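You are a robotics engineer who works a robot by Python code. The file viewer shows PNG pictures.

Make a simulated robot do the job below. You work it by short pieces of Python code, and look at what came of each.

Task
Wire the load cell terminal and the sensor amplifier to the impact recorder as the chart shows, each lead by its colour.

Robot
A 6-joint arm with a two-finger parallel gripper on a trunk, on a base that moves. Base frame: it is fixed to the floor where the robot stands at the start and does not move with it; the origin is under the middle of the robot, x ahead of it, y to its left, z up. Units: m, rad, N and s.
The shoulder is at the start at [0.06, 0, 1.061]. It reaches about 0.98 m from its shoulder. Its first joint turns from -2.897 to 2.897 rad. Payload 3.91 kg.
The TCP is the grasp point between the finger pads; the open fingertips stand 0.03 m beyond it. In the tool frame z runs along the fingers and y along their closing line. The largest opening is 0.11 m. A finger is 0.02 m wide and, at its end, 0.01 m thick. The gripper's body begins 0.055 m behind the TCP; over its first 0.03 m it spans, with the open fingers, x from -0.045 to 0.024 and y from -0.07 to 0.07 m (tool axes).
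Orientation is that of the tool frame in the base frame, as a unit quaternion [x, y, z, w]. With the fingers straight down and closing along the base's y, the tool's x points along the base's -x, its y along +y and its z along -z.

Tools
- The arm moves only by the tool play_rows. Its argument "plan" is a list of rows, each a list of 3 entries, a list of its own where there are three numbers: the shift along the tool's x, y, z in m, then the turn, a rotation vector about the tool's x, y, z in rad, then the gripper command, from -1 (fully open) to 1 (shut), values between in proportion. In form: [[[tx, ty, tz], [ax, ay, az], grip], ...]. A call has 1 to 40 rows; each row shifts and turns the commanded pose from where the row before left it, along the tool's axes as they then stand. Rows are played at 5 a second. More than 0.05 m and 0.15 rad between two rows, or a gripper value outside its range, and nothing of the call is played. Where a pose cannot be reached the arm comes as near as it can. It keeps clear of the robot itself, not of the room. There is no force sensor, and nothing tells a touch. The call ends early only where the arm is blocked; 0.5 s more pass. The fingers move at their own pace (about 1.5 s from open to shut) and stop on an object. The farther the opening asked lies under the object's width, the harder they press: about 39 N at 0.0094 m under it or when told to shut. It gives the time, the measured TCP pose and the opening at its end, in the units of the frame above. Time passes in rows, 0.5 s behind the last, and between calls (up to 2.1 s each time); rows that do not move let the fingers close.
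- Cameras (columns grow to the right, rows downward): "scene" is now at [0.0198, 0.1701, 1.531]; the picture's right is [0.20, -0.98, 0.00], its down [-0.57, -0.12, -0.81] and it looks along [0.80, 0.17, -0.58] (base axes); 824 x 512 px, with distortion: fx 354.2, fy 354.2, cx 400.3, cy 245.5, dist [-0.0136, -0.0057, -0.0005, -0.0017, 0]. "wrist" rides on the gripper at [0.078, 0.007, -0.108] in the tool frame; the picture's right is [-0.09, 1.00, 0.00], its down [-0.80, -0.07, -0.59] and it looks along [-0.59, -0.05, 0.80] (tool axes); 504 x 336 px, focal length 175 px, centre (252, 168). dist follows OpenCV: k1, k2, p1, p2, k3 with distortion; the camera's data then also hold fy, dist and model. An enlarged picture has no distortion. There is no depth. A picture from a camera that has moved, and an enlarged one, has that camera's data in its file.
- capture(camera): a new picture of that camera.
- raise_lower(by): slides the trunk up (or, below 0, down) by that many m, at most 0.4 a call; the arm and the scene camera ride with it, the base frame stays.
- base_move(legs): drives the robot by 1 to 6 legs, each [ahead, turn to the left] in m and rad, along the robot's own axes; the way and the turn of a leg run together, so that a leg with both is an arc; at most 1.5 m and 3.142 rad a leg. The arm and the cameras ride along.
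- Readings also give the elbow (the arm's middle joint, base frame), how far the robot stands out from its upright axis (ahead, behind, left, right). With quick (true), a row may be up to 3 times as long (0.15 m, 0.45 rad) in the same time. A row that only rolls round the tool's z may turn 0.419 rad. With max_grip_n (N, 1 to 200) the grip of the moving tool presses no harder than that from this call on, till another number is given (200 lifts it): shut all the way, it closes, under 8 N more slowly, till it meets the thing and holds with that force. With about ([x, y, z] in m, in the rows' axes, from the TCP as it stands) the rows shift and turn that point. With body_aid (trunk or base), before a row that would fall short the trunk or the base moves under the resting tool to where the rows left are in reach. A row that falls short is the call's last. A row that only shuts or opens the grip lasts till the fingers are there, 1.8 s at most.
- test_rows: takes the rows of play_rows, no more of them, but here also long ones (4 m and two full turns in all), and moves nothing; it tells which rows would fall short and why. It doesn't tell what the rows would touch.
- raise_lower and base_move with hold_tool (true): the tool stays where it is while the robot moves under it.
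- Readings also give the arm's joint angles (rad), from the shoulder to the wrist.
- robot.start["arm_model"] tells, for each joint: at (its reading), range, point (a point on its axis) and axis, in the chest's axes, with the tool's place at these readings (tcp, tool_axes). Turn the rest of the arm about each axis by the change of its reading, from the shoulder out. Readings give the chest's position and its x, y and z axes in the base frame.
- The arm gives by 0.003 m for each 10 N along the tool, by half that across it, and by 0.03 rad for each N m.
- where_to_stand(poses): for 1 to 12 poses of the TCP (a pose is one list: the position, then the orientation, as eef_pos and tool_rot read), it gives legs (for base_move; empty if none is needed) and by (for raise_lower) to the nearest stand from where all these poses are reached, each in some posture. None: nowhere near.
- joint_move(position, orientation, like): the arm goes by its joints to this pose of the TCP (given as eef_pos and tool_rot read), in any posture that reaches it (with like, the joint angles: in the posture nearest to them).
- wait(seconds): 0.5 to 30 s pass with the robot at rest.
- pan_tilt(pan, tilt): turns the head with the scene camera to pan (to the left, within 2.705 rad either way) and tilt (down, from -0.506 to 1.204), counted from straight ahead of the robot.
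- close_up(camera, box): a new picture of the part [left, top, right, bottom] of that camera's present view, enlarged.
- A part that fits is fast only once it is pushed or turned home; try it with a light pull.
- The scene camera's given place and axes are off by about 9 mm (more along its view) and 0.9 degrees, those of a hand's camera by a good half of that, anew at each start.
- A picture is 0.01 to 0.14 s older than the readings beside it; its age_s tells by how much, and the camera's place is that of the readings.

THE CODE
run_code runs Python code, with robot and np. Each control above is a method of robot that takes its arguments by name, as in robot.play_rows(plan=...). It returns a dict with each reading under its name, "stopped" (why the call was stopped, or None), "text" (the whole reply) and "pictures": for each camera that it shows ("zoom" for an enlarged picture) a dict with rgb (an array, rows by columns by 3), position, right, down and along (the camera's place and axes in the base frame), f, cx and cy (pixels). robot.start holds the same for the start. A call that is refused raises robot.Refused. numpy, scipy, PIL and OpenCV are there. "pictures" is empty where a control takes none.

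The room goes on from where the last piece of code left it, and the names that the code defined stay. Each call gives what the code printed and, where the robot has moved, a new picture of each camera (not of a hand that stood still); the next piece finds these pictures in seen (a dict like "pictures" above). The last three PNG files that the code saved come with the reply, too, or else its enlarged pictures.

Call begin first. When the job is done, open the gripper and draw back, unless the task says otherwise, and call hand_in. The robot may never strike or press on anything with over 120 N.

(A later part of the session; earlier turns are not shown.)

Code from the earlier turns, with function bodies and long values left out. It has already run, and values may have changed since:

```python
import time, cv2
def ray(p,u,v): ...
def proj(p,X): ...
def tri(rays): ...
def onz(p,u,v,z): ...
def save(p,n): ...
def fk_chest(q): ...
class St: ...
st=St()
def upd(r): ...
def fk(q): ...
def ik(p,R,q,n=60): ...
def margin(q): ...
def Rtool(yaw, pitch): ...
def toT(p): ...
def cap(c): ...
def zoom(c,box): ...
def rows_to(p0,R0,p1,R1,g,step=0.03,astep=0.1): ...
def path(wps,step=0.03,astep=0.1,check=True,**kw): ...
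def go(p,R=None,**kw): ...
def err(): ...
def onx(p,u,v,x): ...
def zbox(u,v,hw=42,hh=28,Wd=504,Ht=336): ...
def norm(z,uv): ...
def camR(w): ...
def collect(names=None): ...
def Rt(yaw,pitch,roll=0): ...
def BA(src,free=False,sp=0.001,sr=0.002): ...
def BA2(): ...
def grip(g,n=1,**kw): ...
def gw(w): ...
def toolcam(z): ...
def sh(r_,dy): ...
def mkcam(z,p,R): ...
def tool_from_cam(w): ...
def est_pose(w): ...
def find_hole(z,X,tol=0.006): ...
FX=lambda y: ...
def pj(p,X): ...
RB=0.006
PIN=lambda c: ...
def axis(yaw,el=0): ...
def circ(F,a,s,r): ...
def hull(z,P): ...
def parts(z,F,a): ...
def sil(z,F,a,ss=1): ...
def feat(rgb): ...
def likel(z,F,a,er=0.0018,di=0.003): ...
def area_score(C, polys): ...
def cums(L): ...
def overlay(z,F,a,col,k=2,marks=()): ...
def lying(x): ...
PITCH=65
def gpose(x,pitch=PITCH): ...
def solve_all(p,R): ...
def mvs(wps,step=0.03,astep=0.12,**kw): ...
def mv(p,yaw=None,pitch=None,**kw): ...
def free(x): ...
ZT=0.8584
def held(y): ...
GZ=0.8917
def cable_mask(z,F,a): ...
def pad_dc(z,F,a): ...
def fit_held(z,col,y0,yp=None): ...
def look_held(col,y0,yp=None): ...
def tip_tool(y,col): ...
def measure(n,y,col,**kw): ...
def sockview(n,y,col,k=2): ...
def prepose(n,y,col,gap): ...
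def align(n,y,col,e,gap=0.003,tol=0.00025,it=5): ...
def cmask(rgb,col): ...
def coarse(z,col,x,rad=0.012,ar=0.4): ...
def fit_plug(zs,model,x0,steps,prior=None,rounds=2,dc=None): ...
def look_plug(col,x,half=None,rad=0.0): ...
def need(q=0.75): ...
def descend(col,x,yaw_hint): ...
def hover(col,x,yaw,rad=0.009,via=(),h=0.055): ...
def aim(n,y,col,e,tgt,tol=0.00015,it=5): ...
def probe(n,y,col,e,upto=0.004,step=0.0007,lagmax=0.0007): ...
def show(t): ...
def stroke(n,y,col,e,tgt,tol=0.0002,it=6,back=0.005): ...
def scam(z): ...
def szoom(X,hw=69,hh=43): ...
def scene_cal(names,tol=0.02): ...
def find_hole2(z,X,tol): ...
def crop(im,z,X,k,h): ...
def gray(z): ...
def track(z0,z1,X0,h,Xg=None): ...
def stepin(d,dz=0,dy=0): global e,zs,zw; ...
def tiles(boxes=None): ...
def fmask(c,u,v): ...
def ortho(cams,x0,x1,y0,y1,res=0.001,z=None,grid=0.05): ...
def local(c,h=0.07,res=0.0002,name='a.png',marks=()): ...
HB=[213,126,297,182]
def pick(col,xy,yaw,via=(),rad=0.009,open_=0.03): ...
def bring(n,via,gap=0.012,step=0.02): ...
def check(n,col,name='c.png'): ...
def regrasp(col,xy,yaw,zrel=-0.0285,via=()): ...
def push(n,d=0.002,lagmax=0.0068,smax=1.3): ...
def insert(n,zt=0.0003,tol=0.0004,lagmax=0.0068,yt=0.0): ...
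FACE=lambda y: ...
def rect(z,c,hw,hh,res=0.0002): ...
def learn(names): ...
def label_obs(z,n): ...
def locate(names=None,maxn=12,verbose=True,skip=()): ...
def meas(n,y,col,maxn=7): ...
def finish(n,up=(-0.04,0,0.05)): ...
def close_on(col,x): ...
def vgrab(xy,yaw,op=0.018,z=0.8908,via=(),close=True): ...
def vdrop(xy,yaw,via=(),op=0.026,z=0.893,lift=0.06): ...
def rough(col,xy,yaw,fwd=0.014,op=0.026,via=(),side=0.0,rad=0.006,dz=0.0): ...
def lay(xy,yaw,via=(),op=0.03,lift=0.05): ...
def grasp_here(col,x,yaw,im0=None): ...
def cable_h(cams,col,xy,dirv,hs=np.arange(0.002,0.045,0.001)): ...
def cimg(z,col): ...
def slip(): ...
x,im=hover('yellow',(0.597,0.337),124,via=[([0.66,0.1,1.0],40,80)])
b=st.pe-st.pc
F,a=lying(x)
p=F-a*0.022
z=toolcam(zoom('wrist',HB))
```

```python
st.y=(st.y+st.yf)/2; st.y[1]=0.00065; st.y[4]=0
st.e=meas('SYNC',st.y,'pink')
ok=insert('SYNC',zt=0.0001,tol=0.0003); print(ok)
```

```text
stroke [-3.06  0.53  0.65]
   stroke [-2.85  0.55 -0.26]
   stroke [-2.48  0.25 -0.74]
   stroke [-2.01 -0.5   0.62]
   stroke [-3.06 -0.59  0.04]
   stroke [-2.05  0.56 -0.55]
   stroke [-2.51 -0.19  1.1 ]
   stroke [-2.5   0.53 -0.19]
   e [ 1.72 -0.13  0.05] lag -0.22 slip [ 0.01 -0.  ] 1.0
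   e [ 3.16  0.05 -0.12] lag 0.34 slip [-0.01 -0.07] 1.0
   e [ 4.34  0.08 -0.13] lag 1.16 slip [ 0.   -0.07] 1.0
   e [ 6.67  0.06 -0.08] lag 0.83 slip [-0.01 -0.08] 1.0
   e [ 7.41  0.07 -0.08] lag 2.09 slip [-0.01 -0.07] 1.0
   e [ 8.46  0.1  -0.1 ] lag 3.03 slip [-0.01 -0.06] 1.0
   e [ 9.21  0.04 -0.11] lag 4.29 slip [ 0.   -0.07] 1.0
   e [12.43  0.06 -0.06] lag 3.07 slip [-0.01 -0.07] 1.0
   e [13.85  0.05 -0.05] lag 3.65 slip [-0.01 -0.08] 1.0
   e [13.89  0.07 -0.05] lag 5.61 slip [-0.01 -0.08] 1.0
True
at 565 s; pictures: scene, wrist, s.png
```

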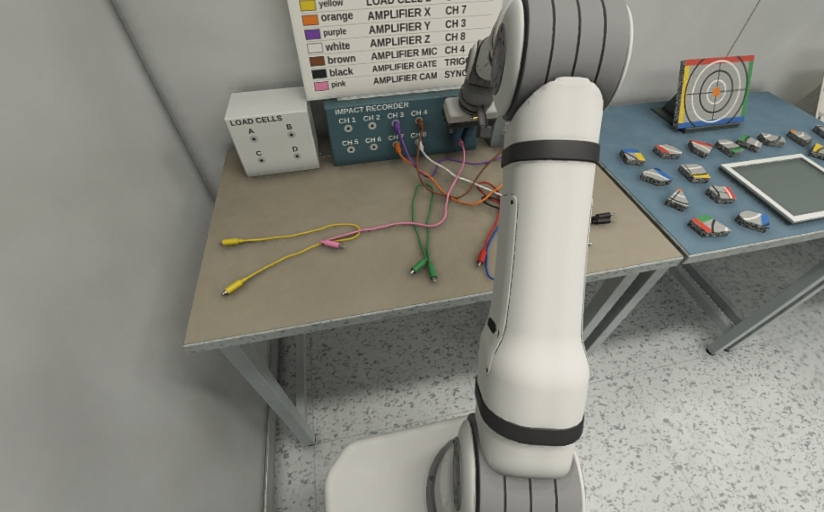

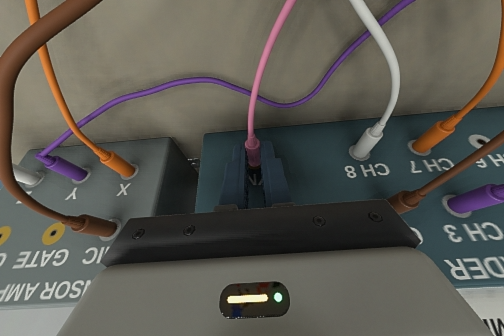

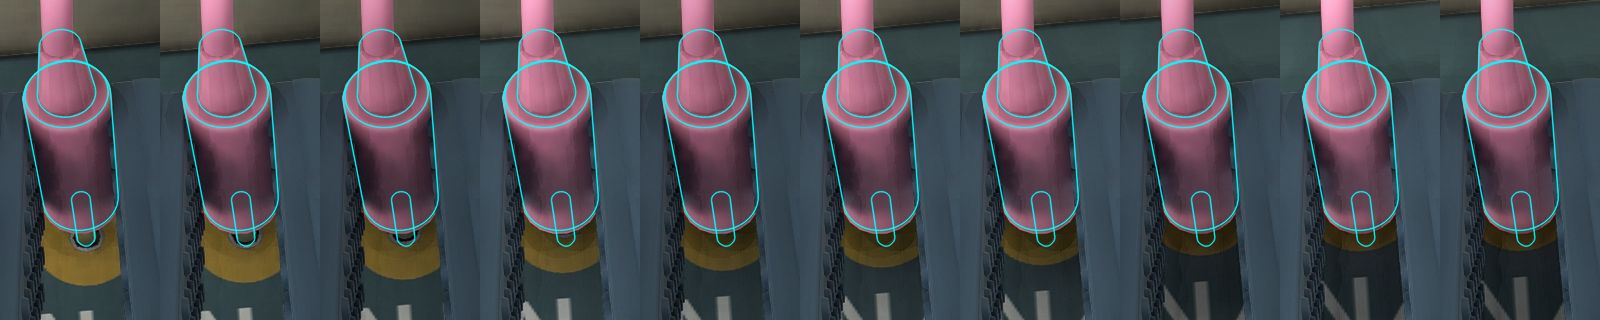

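```python
def stroke(n,y,col,e,tgt,tol=0.0004,it=8,back=0.005):
    tgt=np.array(tgt); bs=[e-st.pc]; ws=[0.5]
    for i in range(it):
        c=tgt-np.average(bs,axis=0,weights=ws)
        mvs([(c-[back,0,0],),(c,)],step=0.0026)
        e=meas(n,y,col); bs.append(e-st.pc); ws.append(1); print('   stroke',np.round(e*1000,2))
        if np.hypot(*(e-tgt)[1:])<tol*(1+0.12*i): break
    return e
finish('SYNC',up=(-0.03,0,0.07))
st.g=-1
mvs([([0.80,-0.17,1.08],0,70),([0.68,0.08,1.02],0,104)])
local([0.64,0.07],h=0.15,res=0.00035)
```

```text
pull moved [-0.02 -0.01  0.22]
SYNC pink seated fit: gap mm -0.85 tilt [2.1 0.4] q 0.94
at 573 s; pictures: scene, wrist, c.png, a.png
```

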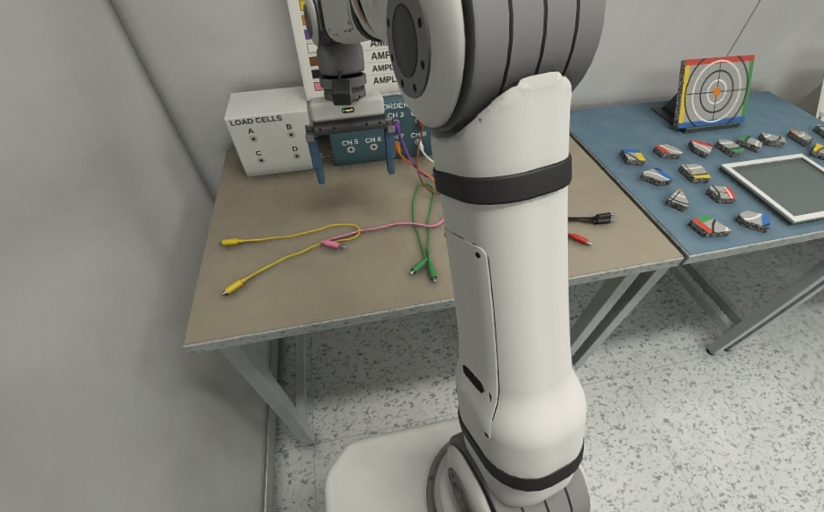

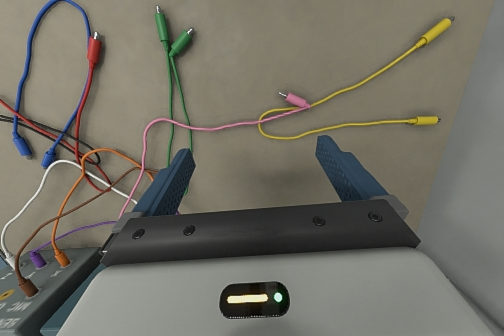

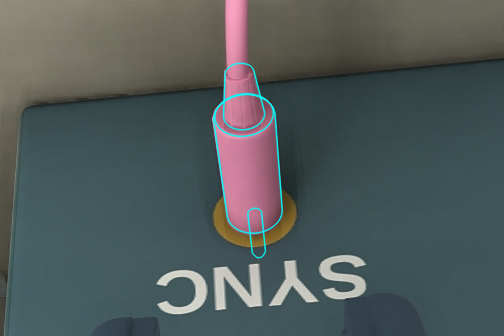

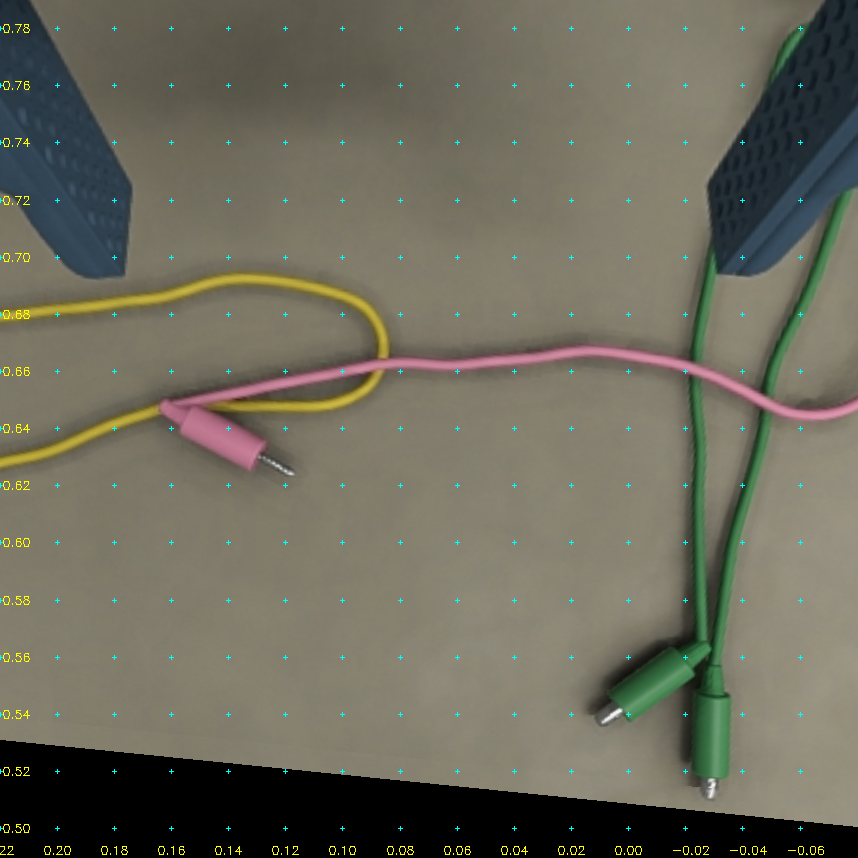

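```python
vgrab((0.663,0.055),92,op=0.022,z=0.8912,via=[([0.665,0.055,0.98],80,90)])
mvs([(st.pc+[0,0.01,0.06],),([0.665,0.06,1.07],100),([0.63,0.04,1.07],135)],step=0.015)
upd(robot.wait(seconds=1))
save(zoom('scene',[280,130,520,310]),'b.png')
vdrop((0.66,0.015),135,via=[([0.635,0.04,1.02],135)],z=0.897,op=0.024)
upd(robot.wait(seconds=1))
st.g=-1
mv([0.66,0.08,1.02],0,104)
local([0.62,0.07],h=0.13,res=0.00035)
```

```text
down at [0.663  0.0544 0.891 ]
w 0.0024
at 594 s; pictures: scene, wrist, d.png, b.png, a.png
```

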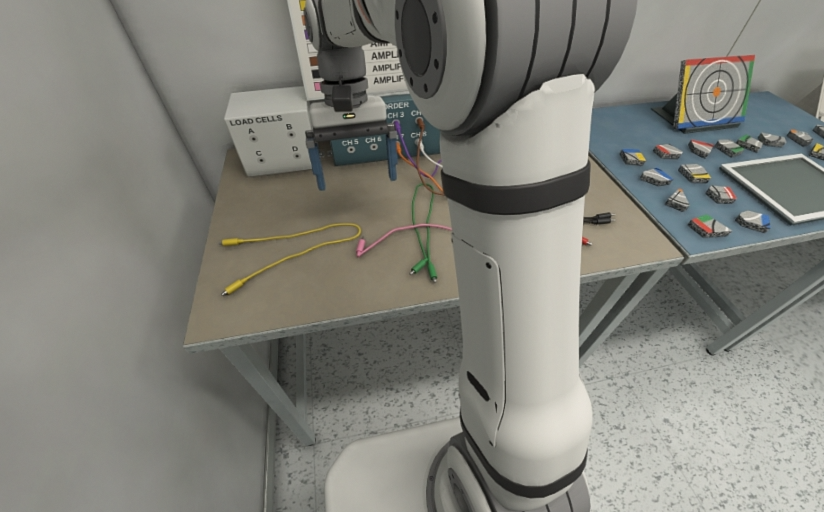

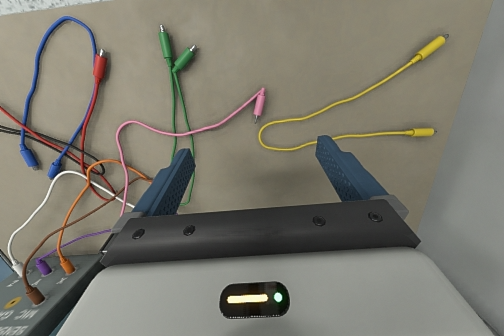

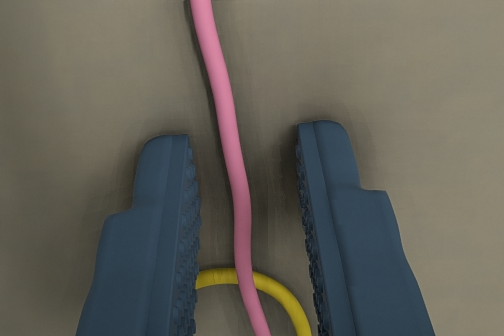

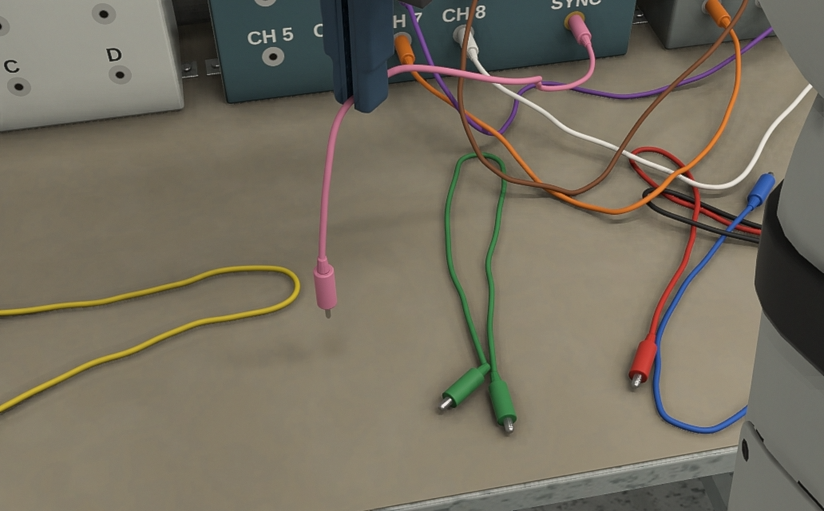

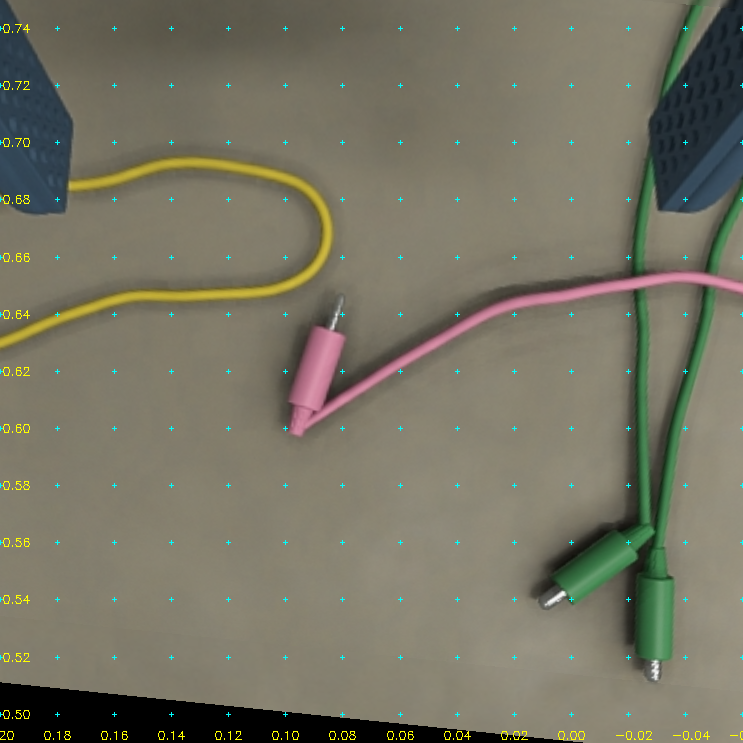

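```python
x=rough('pink',(0.621,0.089),-20,fwd=0.014,op=0.02,via=[([0.63,0.09,0.99],-10,80)],rad=0.003)
lay((0.585,0.135),115,via=[(st.pc+[0,0,0.018],),([0.62,0.115,0.912],40),([0.585,0.135,0.912],115)],op=0.03)
x,im=look_plug('pink',np.array([0.585,0.135,np.radians(115)]),rad=0.015); save(im,'a.png')
```

```text
pink fit [0.6206 0.0891] -18.6 q 0.94 tool z 0.9458 bias [ 0.8 -3.2 -0.9]
p [0.6199 0.0885 0.8946] dp(mm) [ 0.1 -3.7  2. ] dR(mrad) [ 1.7 -3.9 -3.9] w 0.0197 q [-0.4    0.133  0.     2.292 -0.668  0.469  1.293] cz 0.9423
w 0.0111
pink fit [0.5841 0.1342] 114.7 q 0.95 tool z 0.9442 bias [-0.1 -3.8  0.6]
at 606 s; pictures: scene, wrist, d.png, a.png
```

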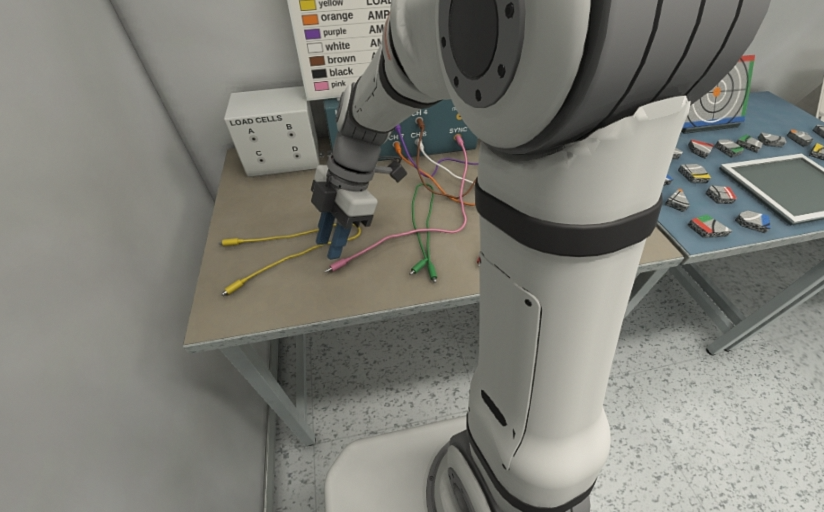

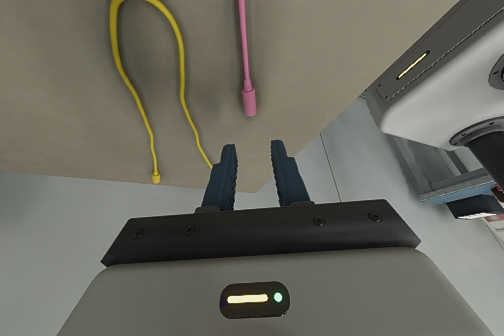

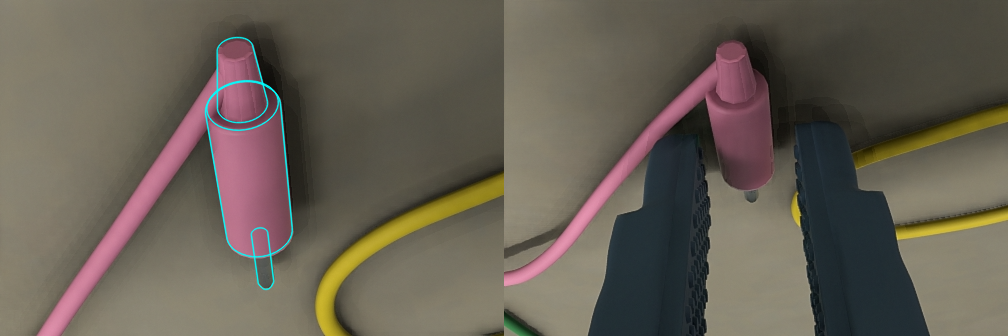

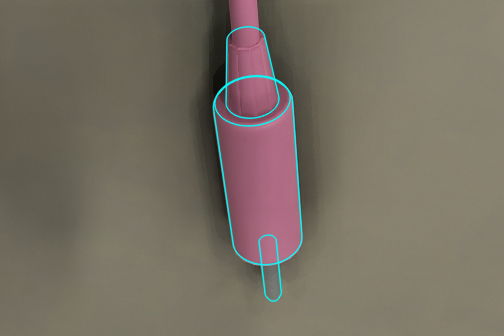

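```python
def tipview():
    z=toolcam(zoom('wrist',HB)); c=st.col
    save(np.hstack([overlay(z,*held(st.y),c,3)[60:950,500:950],overlay(z,*held(st.yf),c,3)[60:950,500:950],cv2.resize(z['rgb'],None,fx=3,fy=3,interpolation=cv2.INTER_CUBIC)[60:950,500:950]]),'s.png')
grasp_here('pink',x,115)
bring('CAM',[(st.pc+[0.005,-0.005,0.05],),([0.67,0.02,1.15],60),([0.77,-0.2,1.24],0),([0.80,-0.39,1.12],0),([0.815,-0.41,1.02],0)],gap=0.014,step=0.022)
tipview(); print(st.used)
```

```text
pink fit [0.5854 0.1332] 114.8 q 0.91 tool z 0.9059 bias [ 0.4 -3.6 -1.2]
pink fit [0.5856 0.134 ] 114.9 q 0.92 tool z 0.8914 bias [ 1.  -3.3 -0.6]
before closing [ 26.83   0.78 -27.72] dyaw 0.0
w 0.0109
held fit [ 26.51   0.68 -27.13] [1.5 0.1] 0.94
at CAM e [-10.75  -3.97   1.88] held fit [ 26.56   0.72 -27.56] [-0.1  0.4] 0.94 w 0.0109
['LGATE', 'GATE', 'LY', 'LMIC', 'LX', 'LTRIG', 'TRIG']
at 619 s; pictures: scene, wrist, d.png, s.png
```

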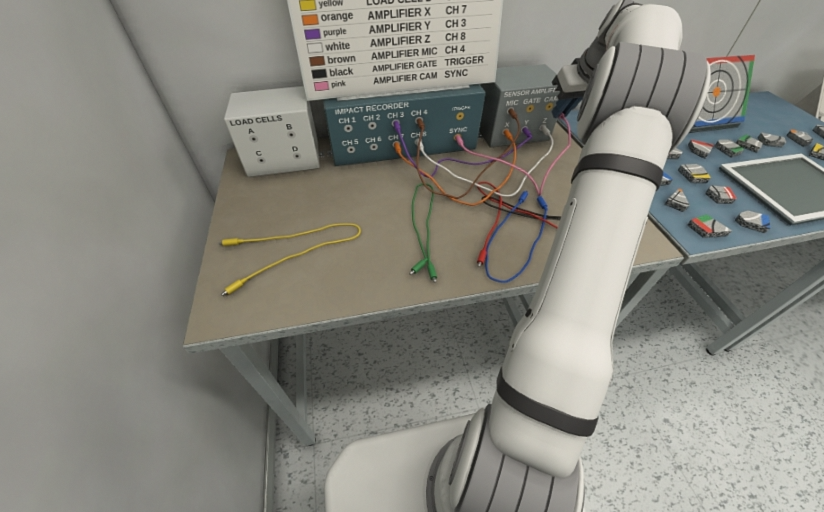

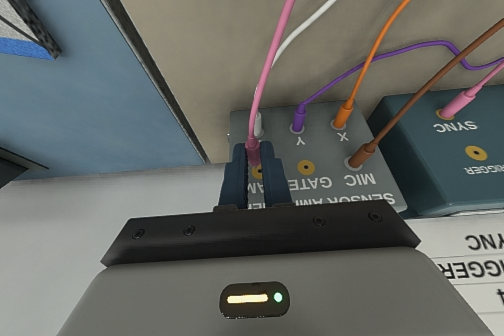

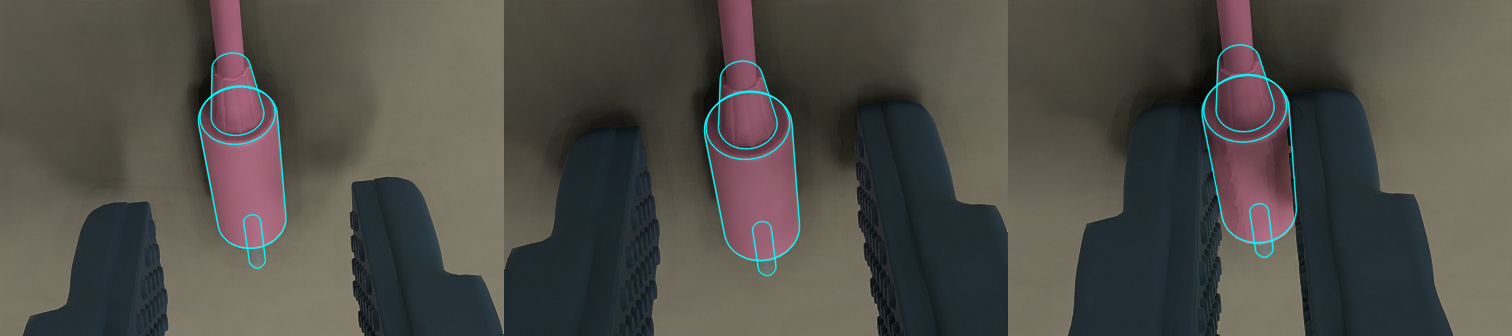

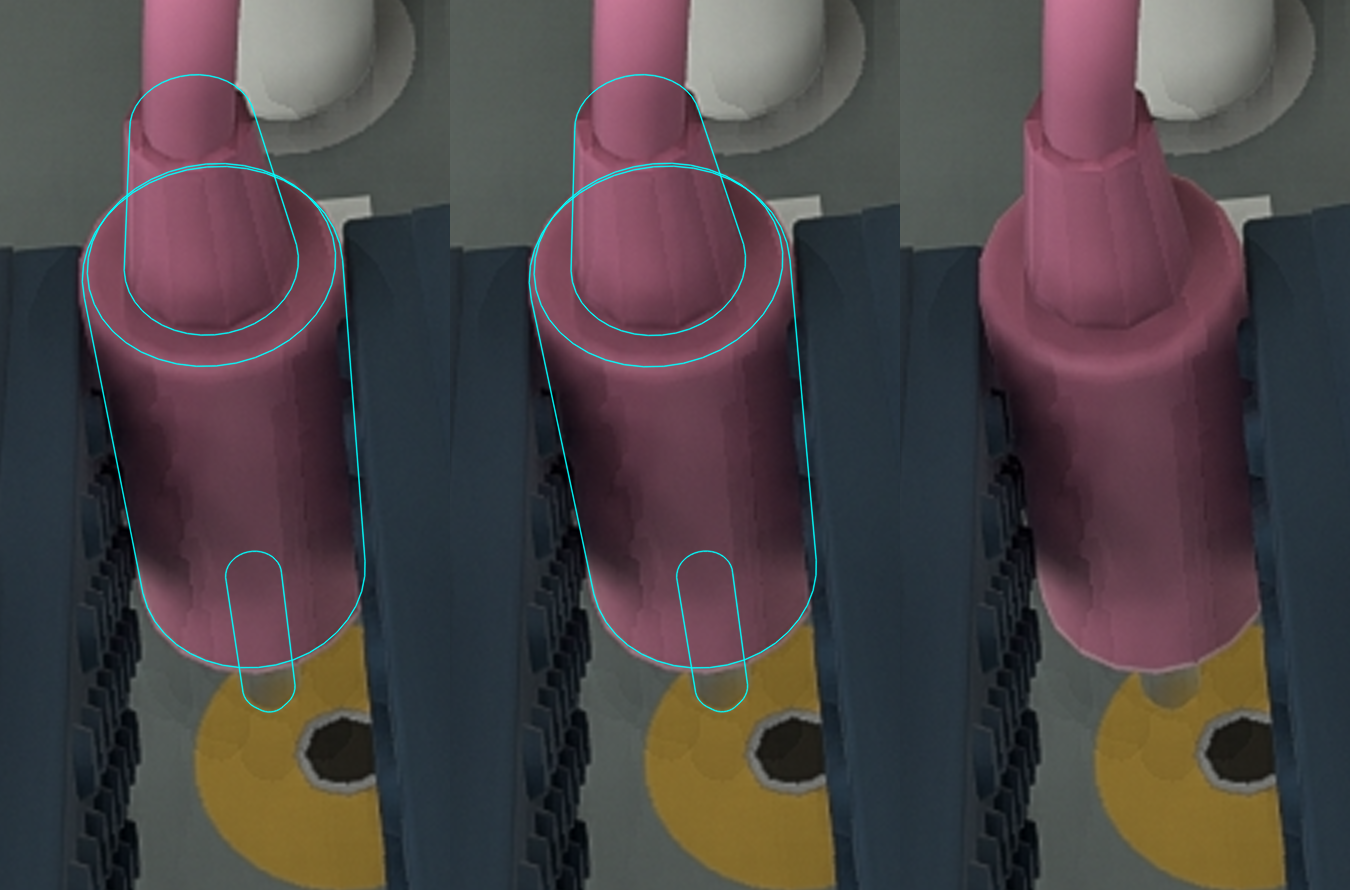

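```python
st.pc=st.pe.copy(); st.Rc=st.Re.copy()
ok=insert('CAM',zt=0.0001,tol=0.0003); print(ok)
if ok: finish('CAM')
```

```text
stroke [-2.98 -0.02 -0.58]
   stroke [-2.68 -0.09 -0.49]
   stroke [-2.84  0.08 -0.38]
   stroke [-2.31 -0.1  -0.52]
   stroke [-2.89 -0.   -0.73]
   stroke [-2.78  0.11 -0.16]
   e [1.47 0.18 0.17] lag -0.25 slip [-0.  0.] 1.0
   e [ 2.73 -0.02  0.35] lag 0.49 slip [ 0.   -0.02] 1.0
   e [ 4.01 -0.02  0.37] lag 1.2 slip [ 0.01 -0.03] 1.0
   e [6.7  0.02 0.34] lag 0.51 slip [ 0.01 -0.03] 1.0
   e [7.5  0.02 0.3 ] lag 1.71 slip [ 0.01 -0.02] 1.0
   e [8.36 0.04 0.33] lag 2.85 slip [ 0.01 -0.02] 1.0
   e [9.34 0.03 0.33] lag 3.88 slip [ 0.01 -0.04] 1.0
   e [12.4   0.01  0.38] lag 2.81 slip [ 0.02 -0.05] 1.0
   e [13.75  0.05  0.33] lag 3.46 slip [ 0.01 -0.05] 1.0
   e [13.96  0.07  0.27] lag 5.26 slip [ 0.02 -0.05] 1.0
   e [13.99  0.06  0.21] lag 7.22 slip [ 0.02 -0.05] 1.0
True
pull moved [-0.16 -0.02  0.25]
CAM pink seated fit: gap mm -1.33 tilt [1.5 0.4] q 0.93
at 638 s; pictures: scene, wrist, s.png, c.png
```

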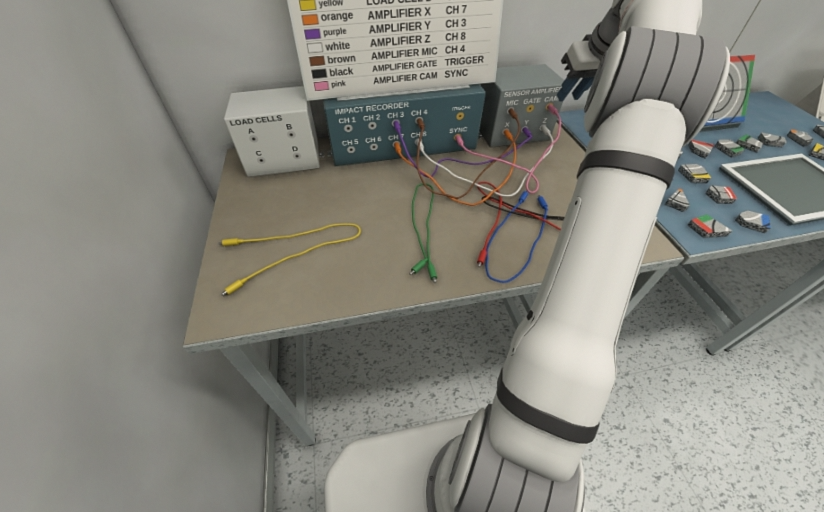

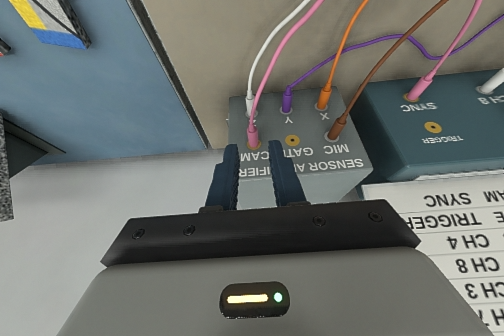

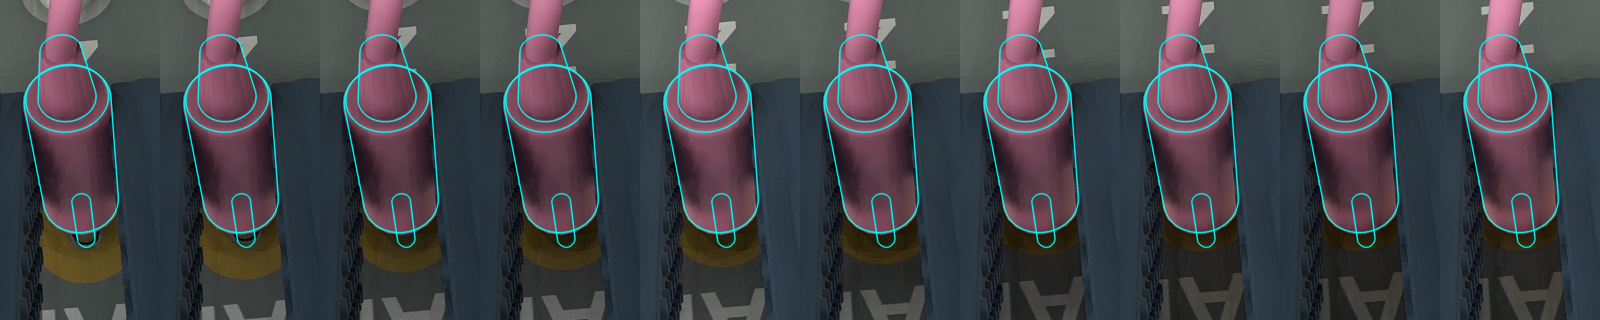

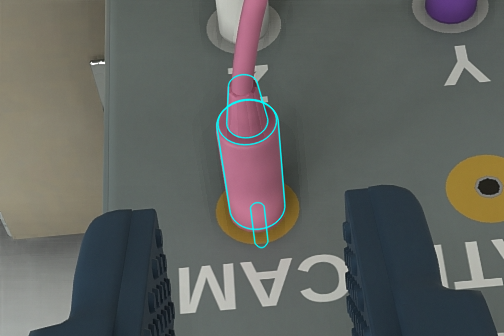

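```python
pick('yellow',(0.694,0.332),78,via=[([0.78,-0.38,1.08],0,PITCH),([0.70,0.2,1.05],50,PITCH)],rad=0.012)
bring('D',[(st.pc+[0,0,0.045],),([0.77,0.24,0.945],25),([0.81,0.2,0.935],0)])
print(st.used)
```

```text
yellow fit [0.6847 0.3353] 86.0 q 0.87 tool z 0.9457 bias [-0.5  0.6 -1. ]
yellow fit [0.6846 0.3337] 86.4 q 0.88 tool z 0.9072 bias [-0.5 -0.6 -1.5]
yellow fit [0.6842 0.3334] 86.6 q 0.9 tool z 0.8911 bias [ 0.1  0.  -1.7]
before closing [ 25.44   1.58 -27.58] dyaw 0.5
w 0.0104
held fit [ 25.5    0.77 -27.62] [-0.1  0.3] 0.88
at D e [-12.17   0.89  -1.06] held fit [ 24.83   0.63 -27.18] [0.7 0.1] 0.91 w 0.0104
['D', 'LC', 'C', 'LCH5', 'CH5', 'LCH6', 'CH6']
at 652 s; pictures: scene, wrist, d.png, s.png
```

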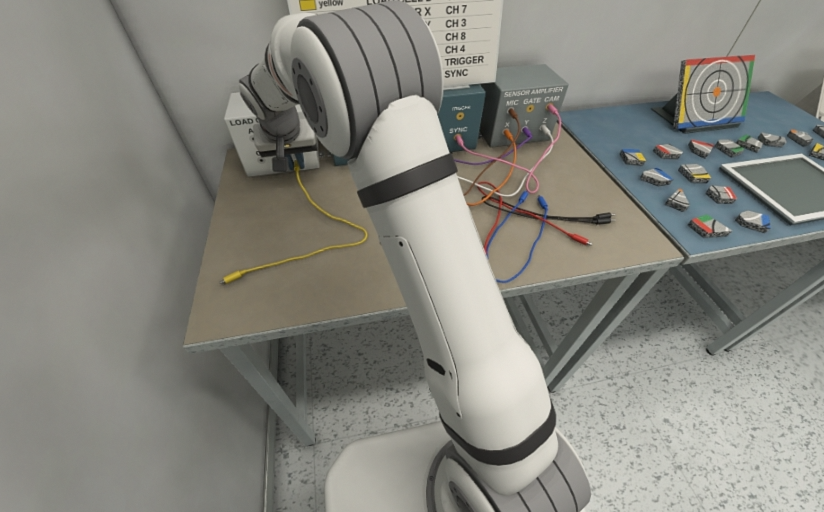

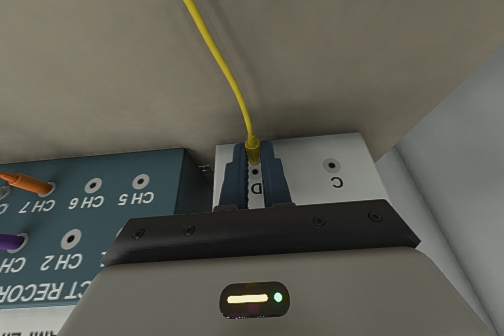

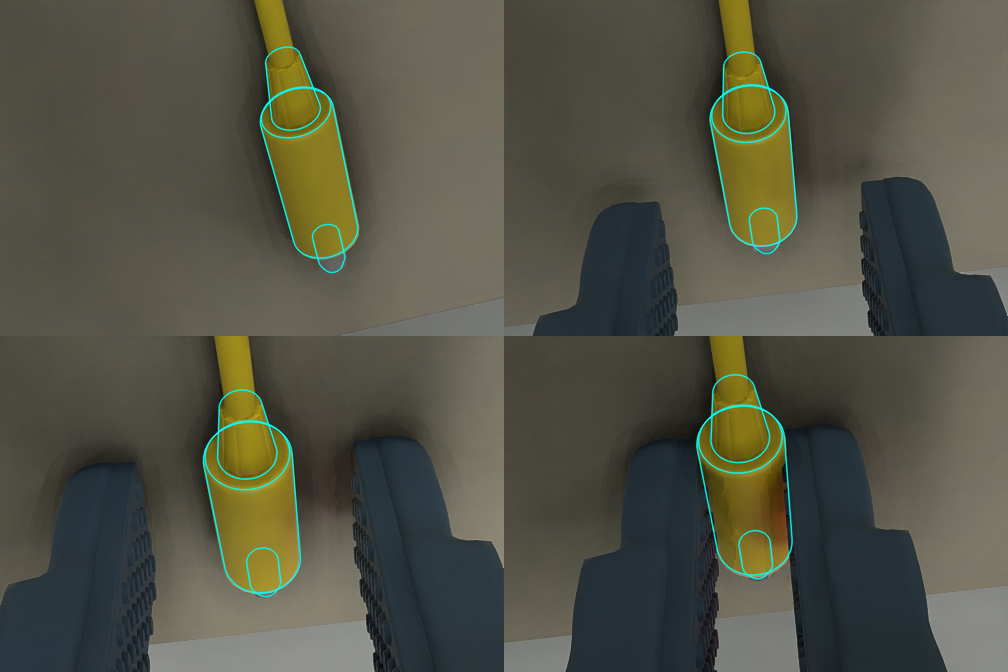

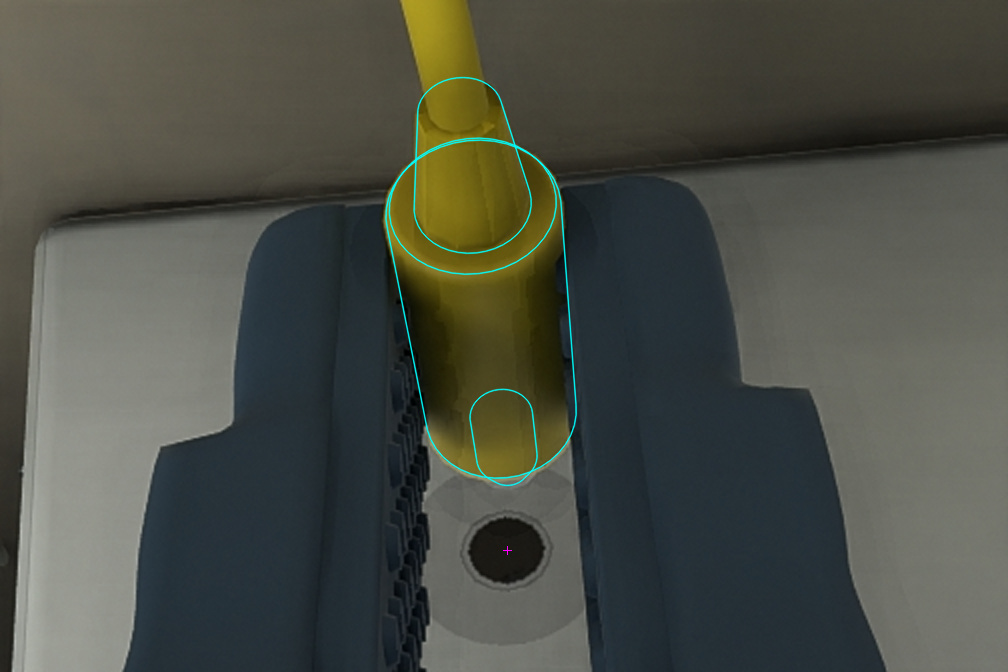

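```python
ok=insert('D',zt=0.0001); print(ok)
if ok:
    finish('D')
    s=scam(cap('scene')); c=onz(s,233,277,ZT+RB); t=onz(s,224,281,ZT+RB); print(c,t)
    st.g=gw(0.03)
    x,im=hover('yellow',c[:2],115,rad=0.015,via=[([0.75,0.24,1.02],20,PITCH)])
```

```text
stroke [-2.49 -0.77  0.13]
   stroke [-2.23  0.43 -0.26]
   stroke [-2.33 -0.05 -0.38]
   e [0.61 0.01 0.29] lag 1.06 slip [-0.01 -0.08] 1.0
   e [1.92 0.03 0.31] lag 1.75 slip [-0.   -0.08] 1.0
   e [ 3.03 -0.01  0.34] lag 2.63 slip [-0.01 -0.08] 1.0
   e [3.93 0.01 0.32] lag 3.74 slip [-0.   -0.08] 1.0
   e [ 4.76 -0.01  0.34] lag 4.91 slip [-0.   -0.09] 1.0
   e [7.78 0.03 0.32] lag 3.89 slip [-0.   -0.09] 1.0
   e [8.79 0.03 0.31] lag 4.88 slip [-0.   -0.09] 1.0
   e [8.79 0.01 0.33] lag 6.88 slip [ 0.02 -0.12] 1.0
True
pull moved [-0.02  0.02  0.16]
D yellow seated fit: gap mm -0.77 tilt [0.6 0.4] q 0.89
[0.5966 0.3218 0.8644] [0.5906 0.3365 0.8644]
yellow fit [0.5969 0.3209] 113.7 q 0.86 tool z 0.9432 bias [ 0.1 -0.5 -3.5]
at 671 s; pictures: scene, wrist, s.png, c.png, d.png
```

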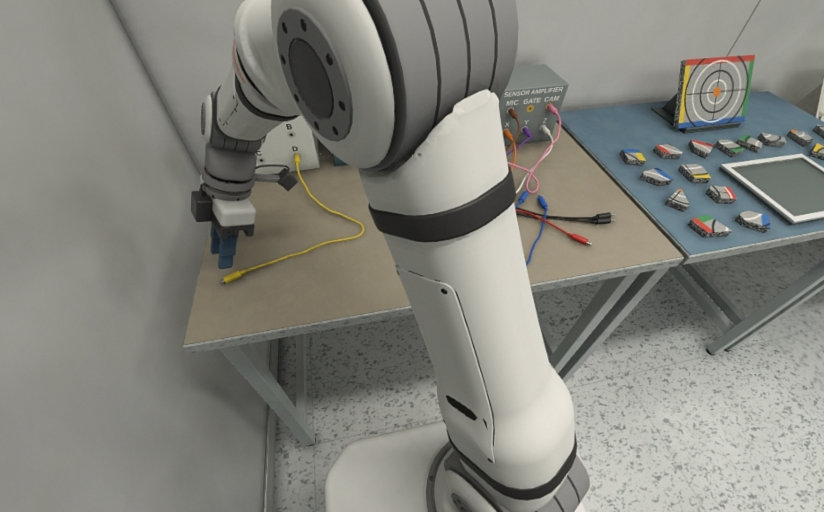

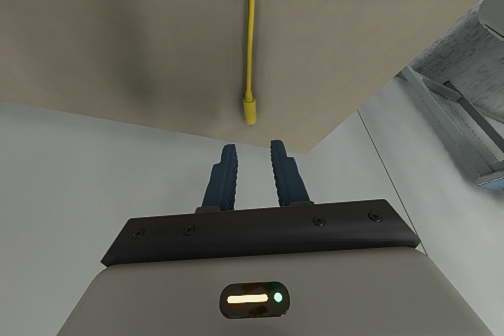

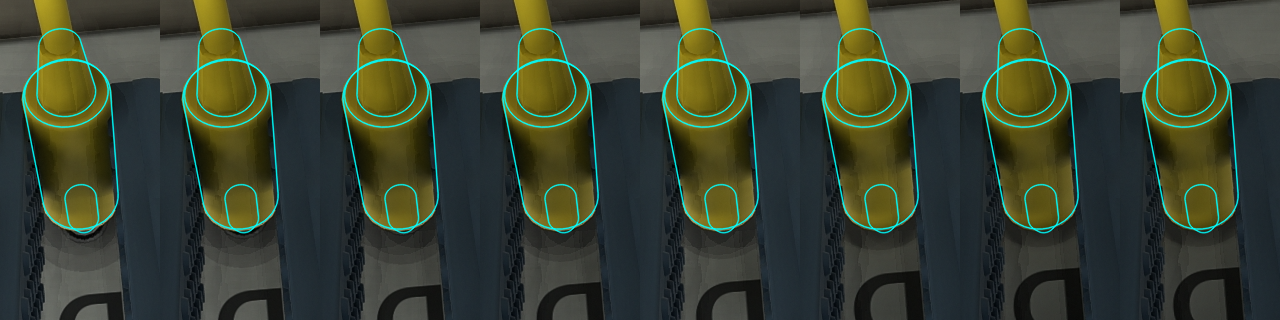

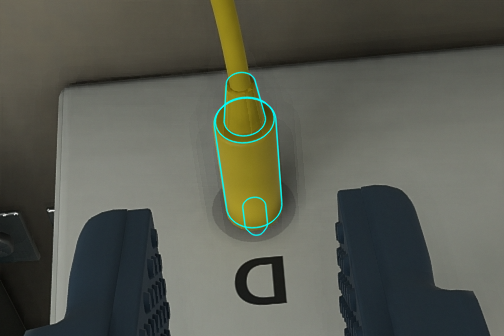

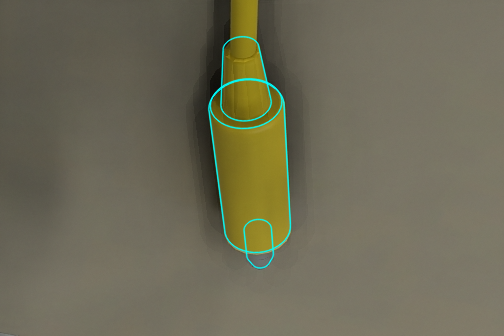

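```python
grasp_here('yellow',x,114)
bring('CH6',[(st.pc+[0,-0.005,0.05],),([0.63,0.2,1.10],70),([0.72,0.06,1.10],10),([0.80,0.025,0.98],0)])
print(st.used)
```

```text
yellow fit [0.5958 0.3213] 113.3 q 0.88 tool z 0.909 bias [-0.   0.8 -2.2]
yellow fit [0.5958 0.3213] 113.7 q 0.91 tool z 0.8916 bias [-0.7  1.  -2.5]
before closing [ 25.54  -0.01 -27.81] dyaw 0.2
w 0.0106
held fit [ 24.96   0.63 -27.14] [ 1.8 -0. ] 0.91
at CH6 e [-12.83   1.49  -1.34] held fit [ 25.66   0.7  -27.96] [-0.2  0.1] 0.91 w 0.0106
['CH6', 'LCH5', 'LCH7', 'CH5', 'LCH8', 'LD', 'LSYNC']
at 682 s; pictures: scene, wrist, d.png, s.png
```

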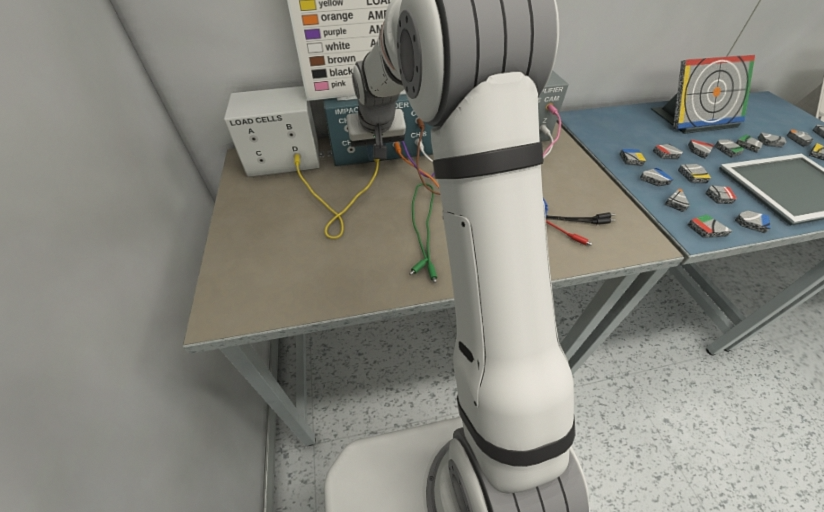

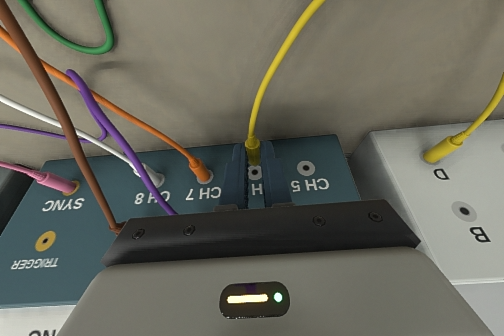

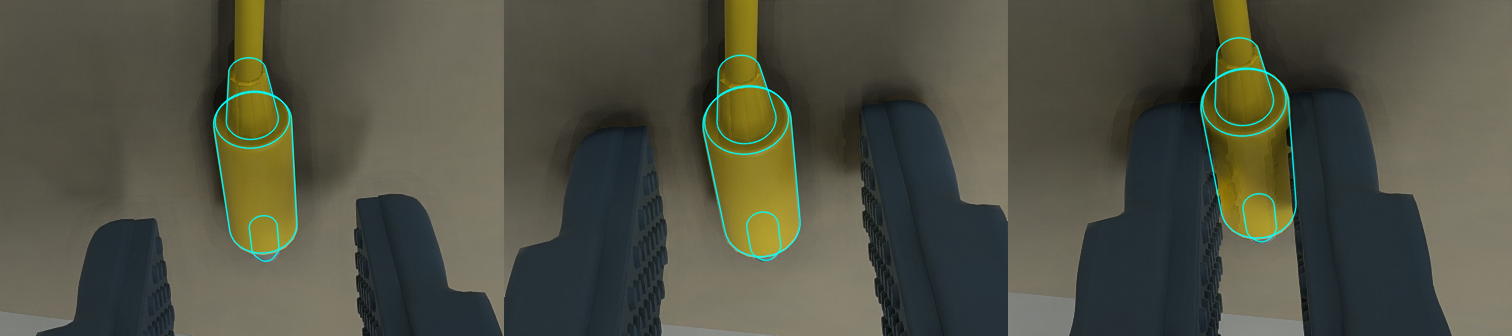

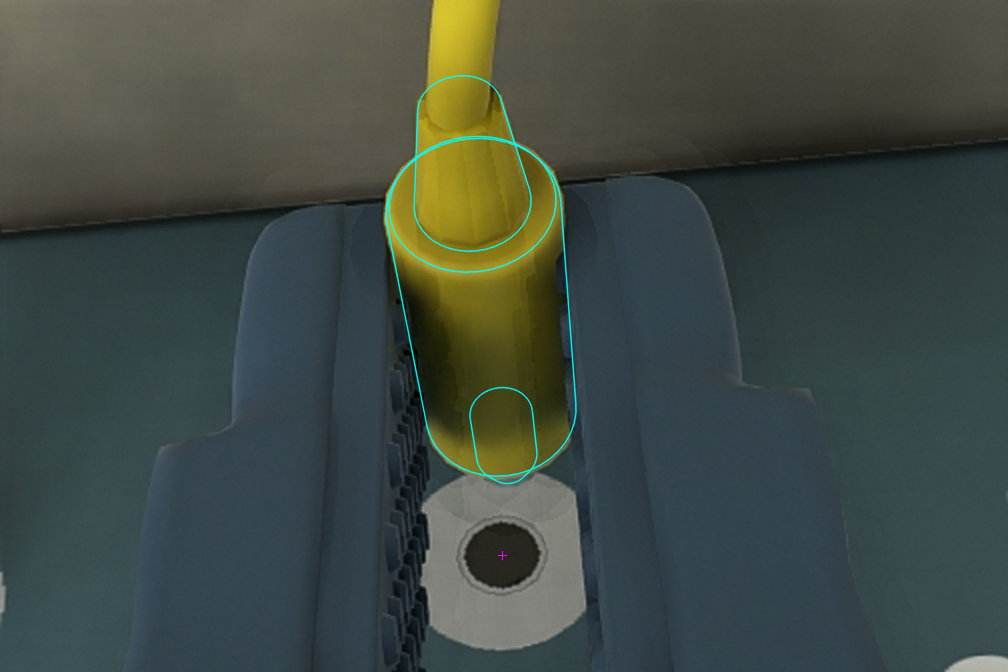

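```python
ok=insert('CH6',zt=0.0001); print(ok)
if ok:
    finish('CH6')
    st.g=-1
    mvs([([0.78,0.0,1.06],0,70),([0.68,-0.25,1.03],0,104)])
    TT=tiles([[a,b,a+144,b+96] for a in(100,240) for b in(0,60,120)])
    for t in TT: t['wrist']=False
    save(ortho(TT,0.48,0.80,-0.47,-0.06,0.0003,grid=0.02),'a.png')
```

```text
stroke [-2.12 -0.37 -0.18]
   stroke [-2.41  0.17  0.01]
   e [ 0.49 -0.08  0.29] lag 1.1 slip [-0.    0.01] 1.0
   e [ 1.57 -0.1   0.29] lag 2.02 slip [-0.    0.01] 1.0
   e [ 2.99 -0.09  0.28] lag 2.6 slip [0.   0.01] 1.0
   e [ 3.58 -0.07  0.28] lag 4.01 slip [-0. -0.] 1.0
   e [ 4.87 -0.07  0.26] lag 4.72 slip [-0. -0.] 1.0
   e [ 7.56 -0.07  0.26] lag 4.03 slip [0. 0.] 1.0
   e [ 8.95 -0.07  0.26] lag 4.64 slip [-0.  0.] 1.0
   e [ 8.98 -0.07  0.19] lag 6.61 slip [ 0.   -0.02] 1.0
True
pull moved [-0.02 -0.    0.08]
CH6 yellow seated fit: gap mm -0.35 tilt [-0.4  0.2] q 0.9
at 698 s; pictures: scene, wrist, s.png, c.png, a.png
```

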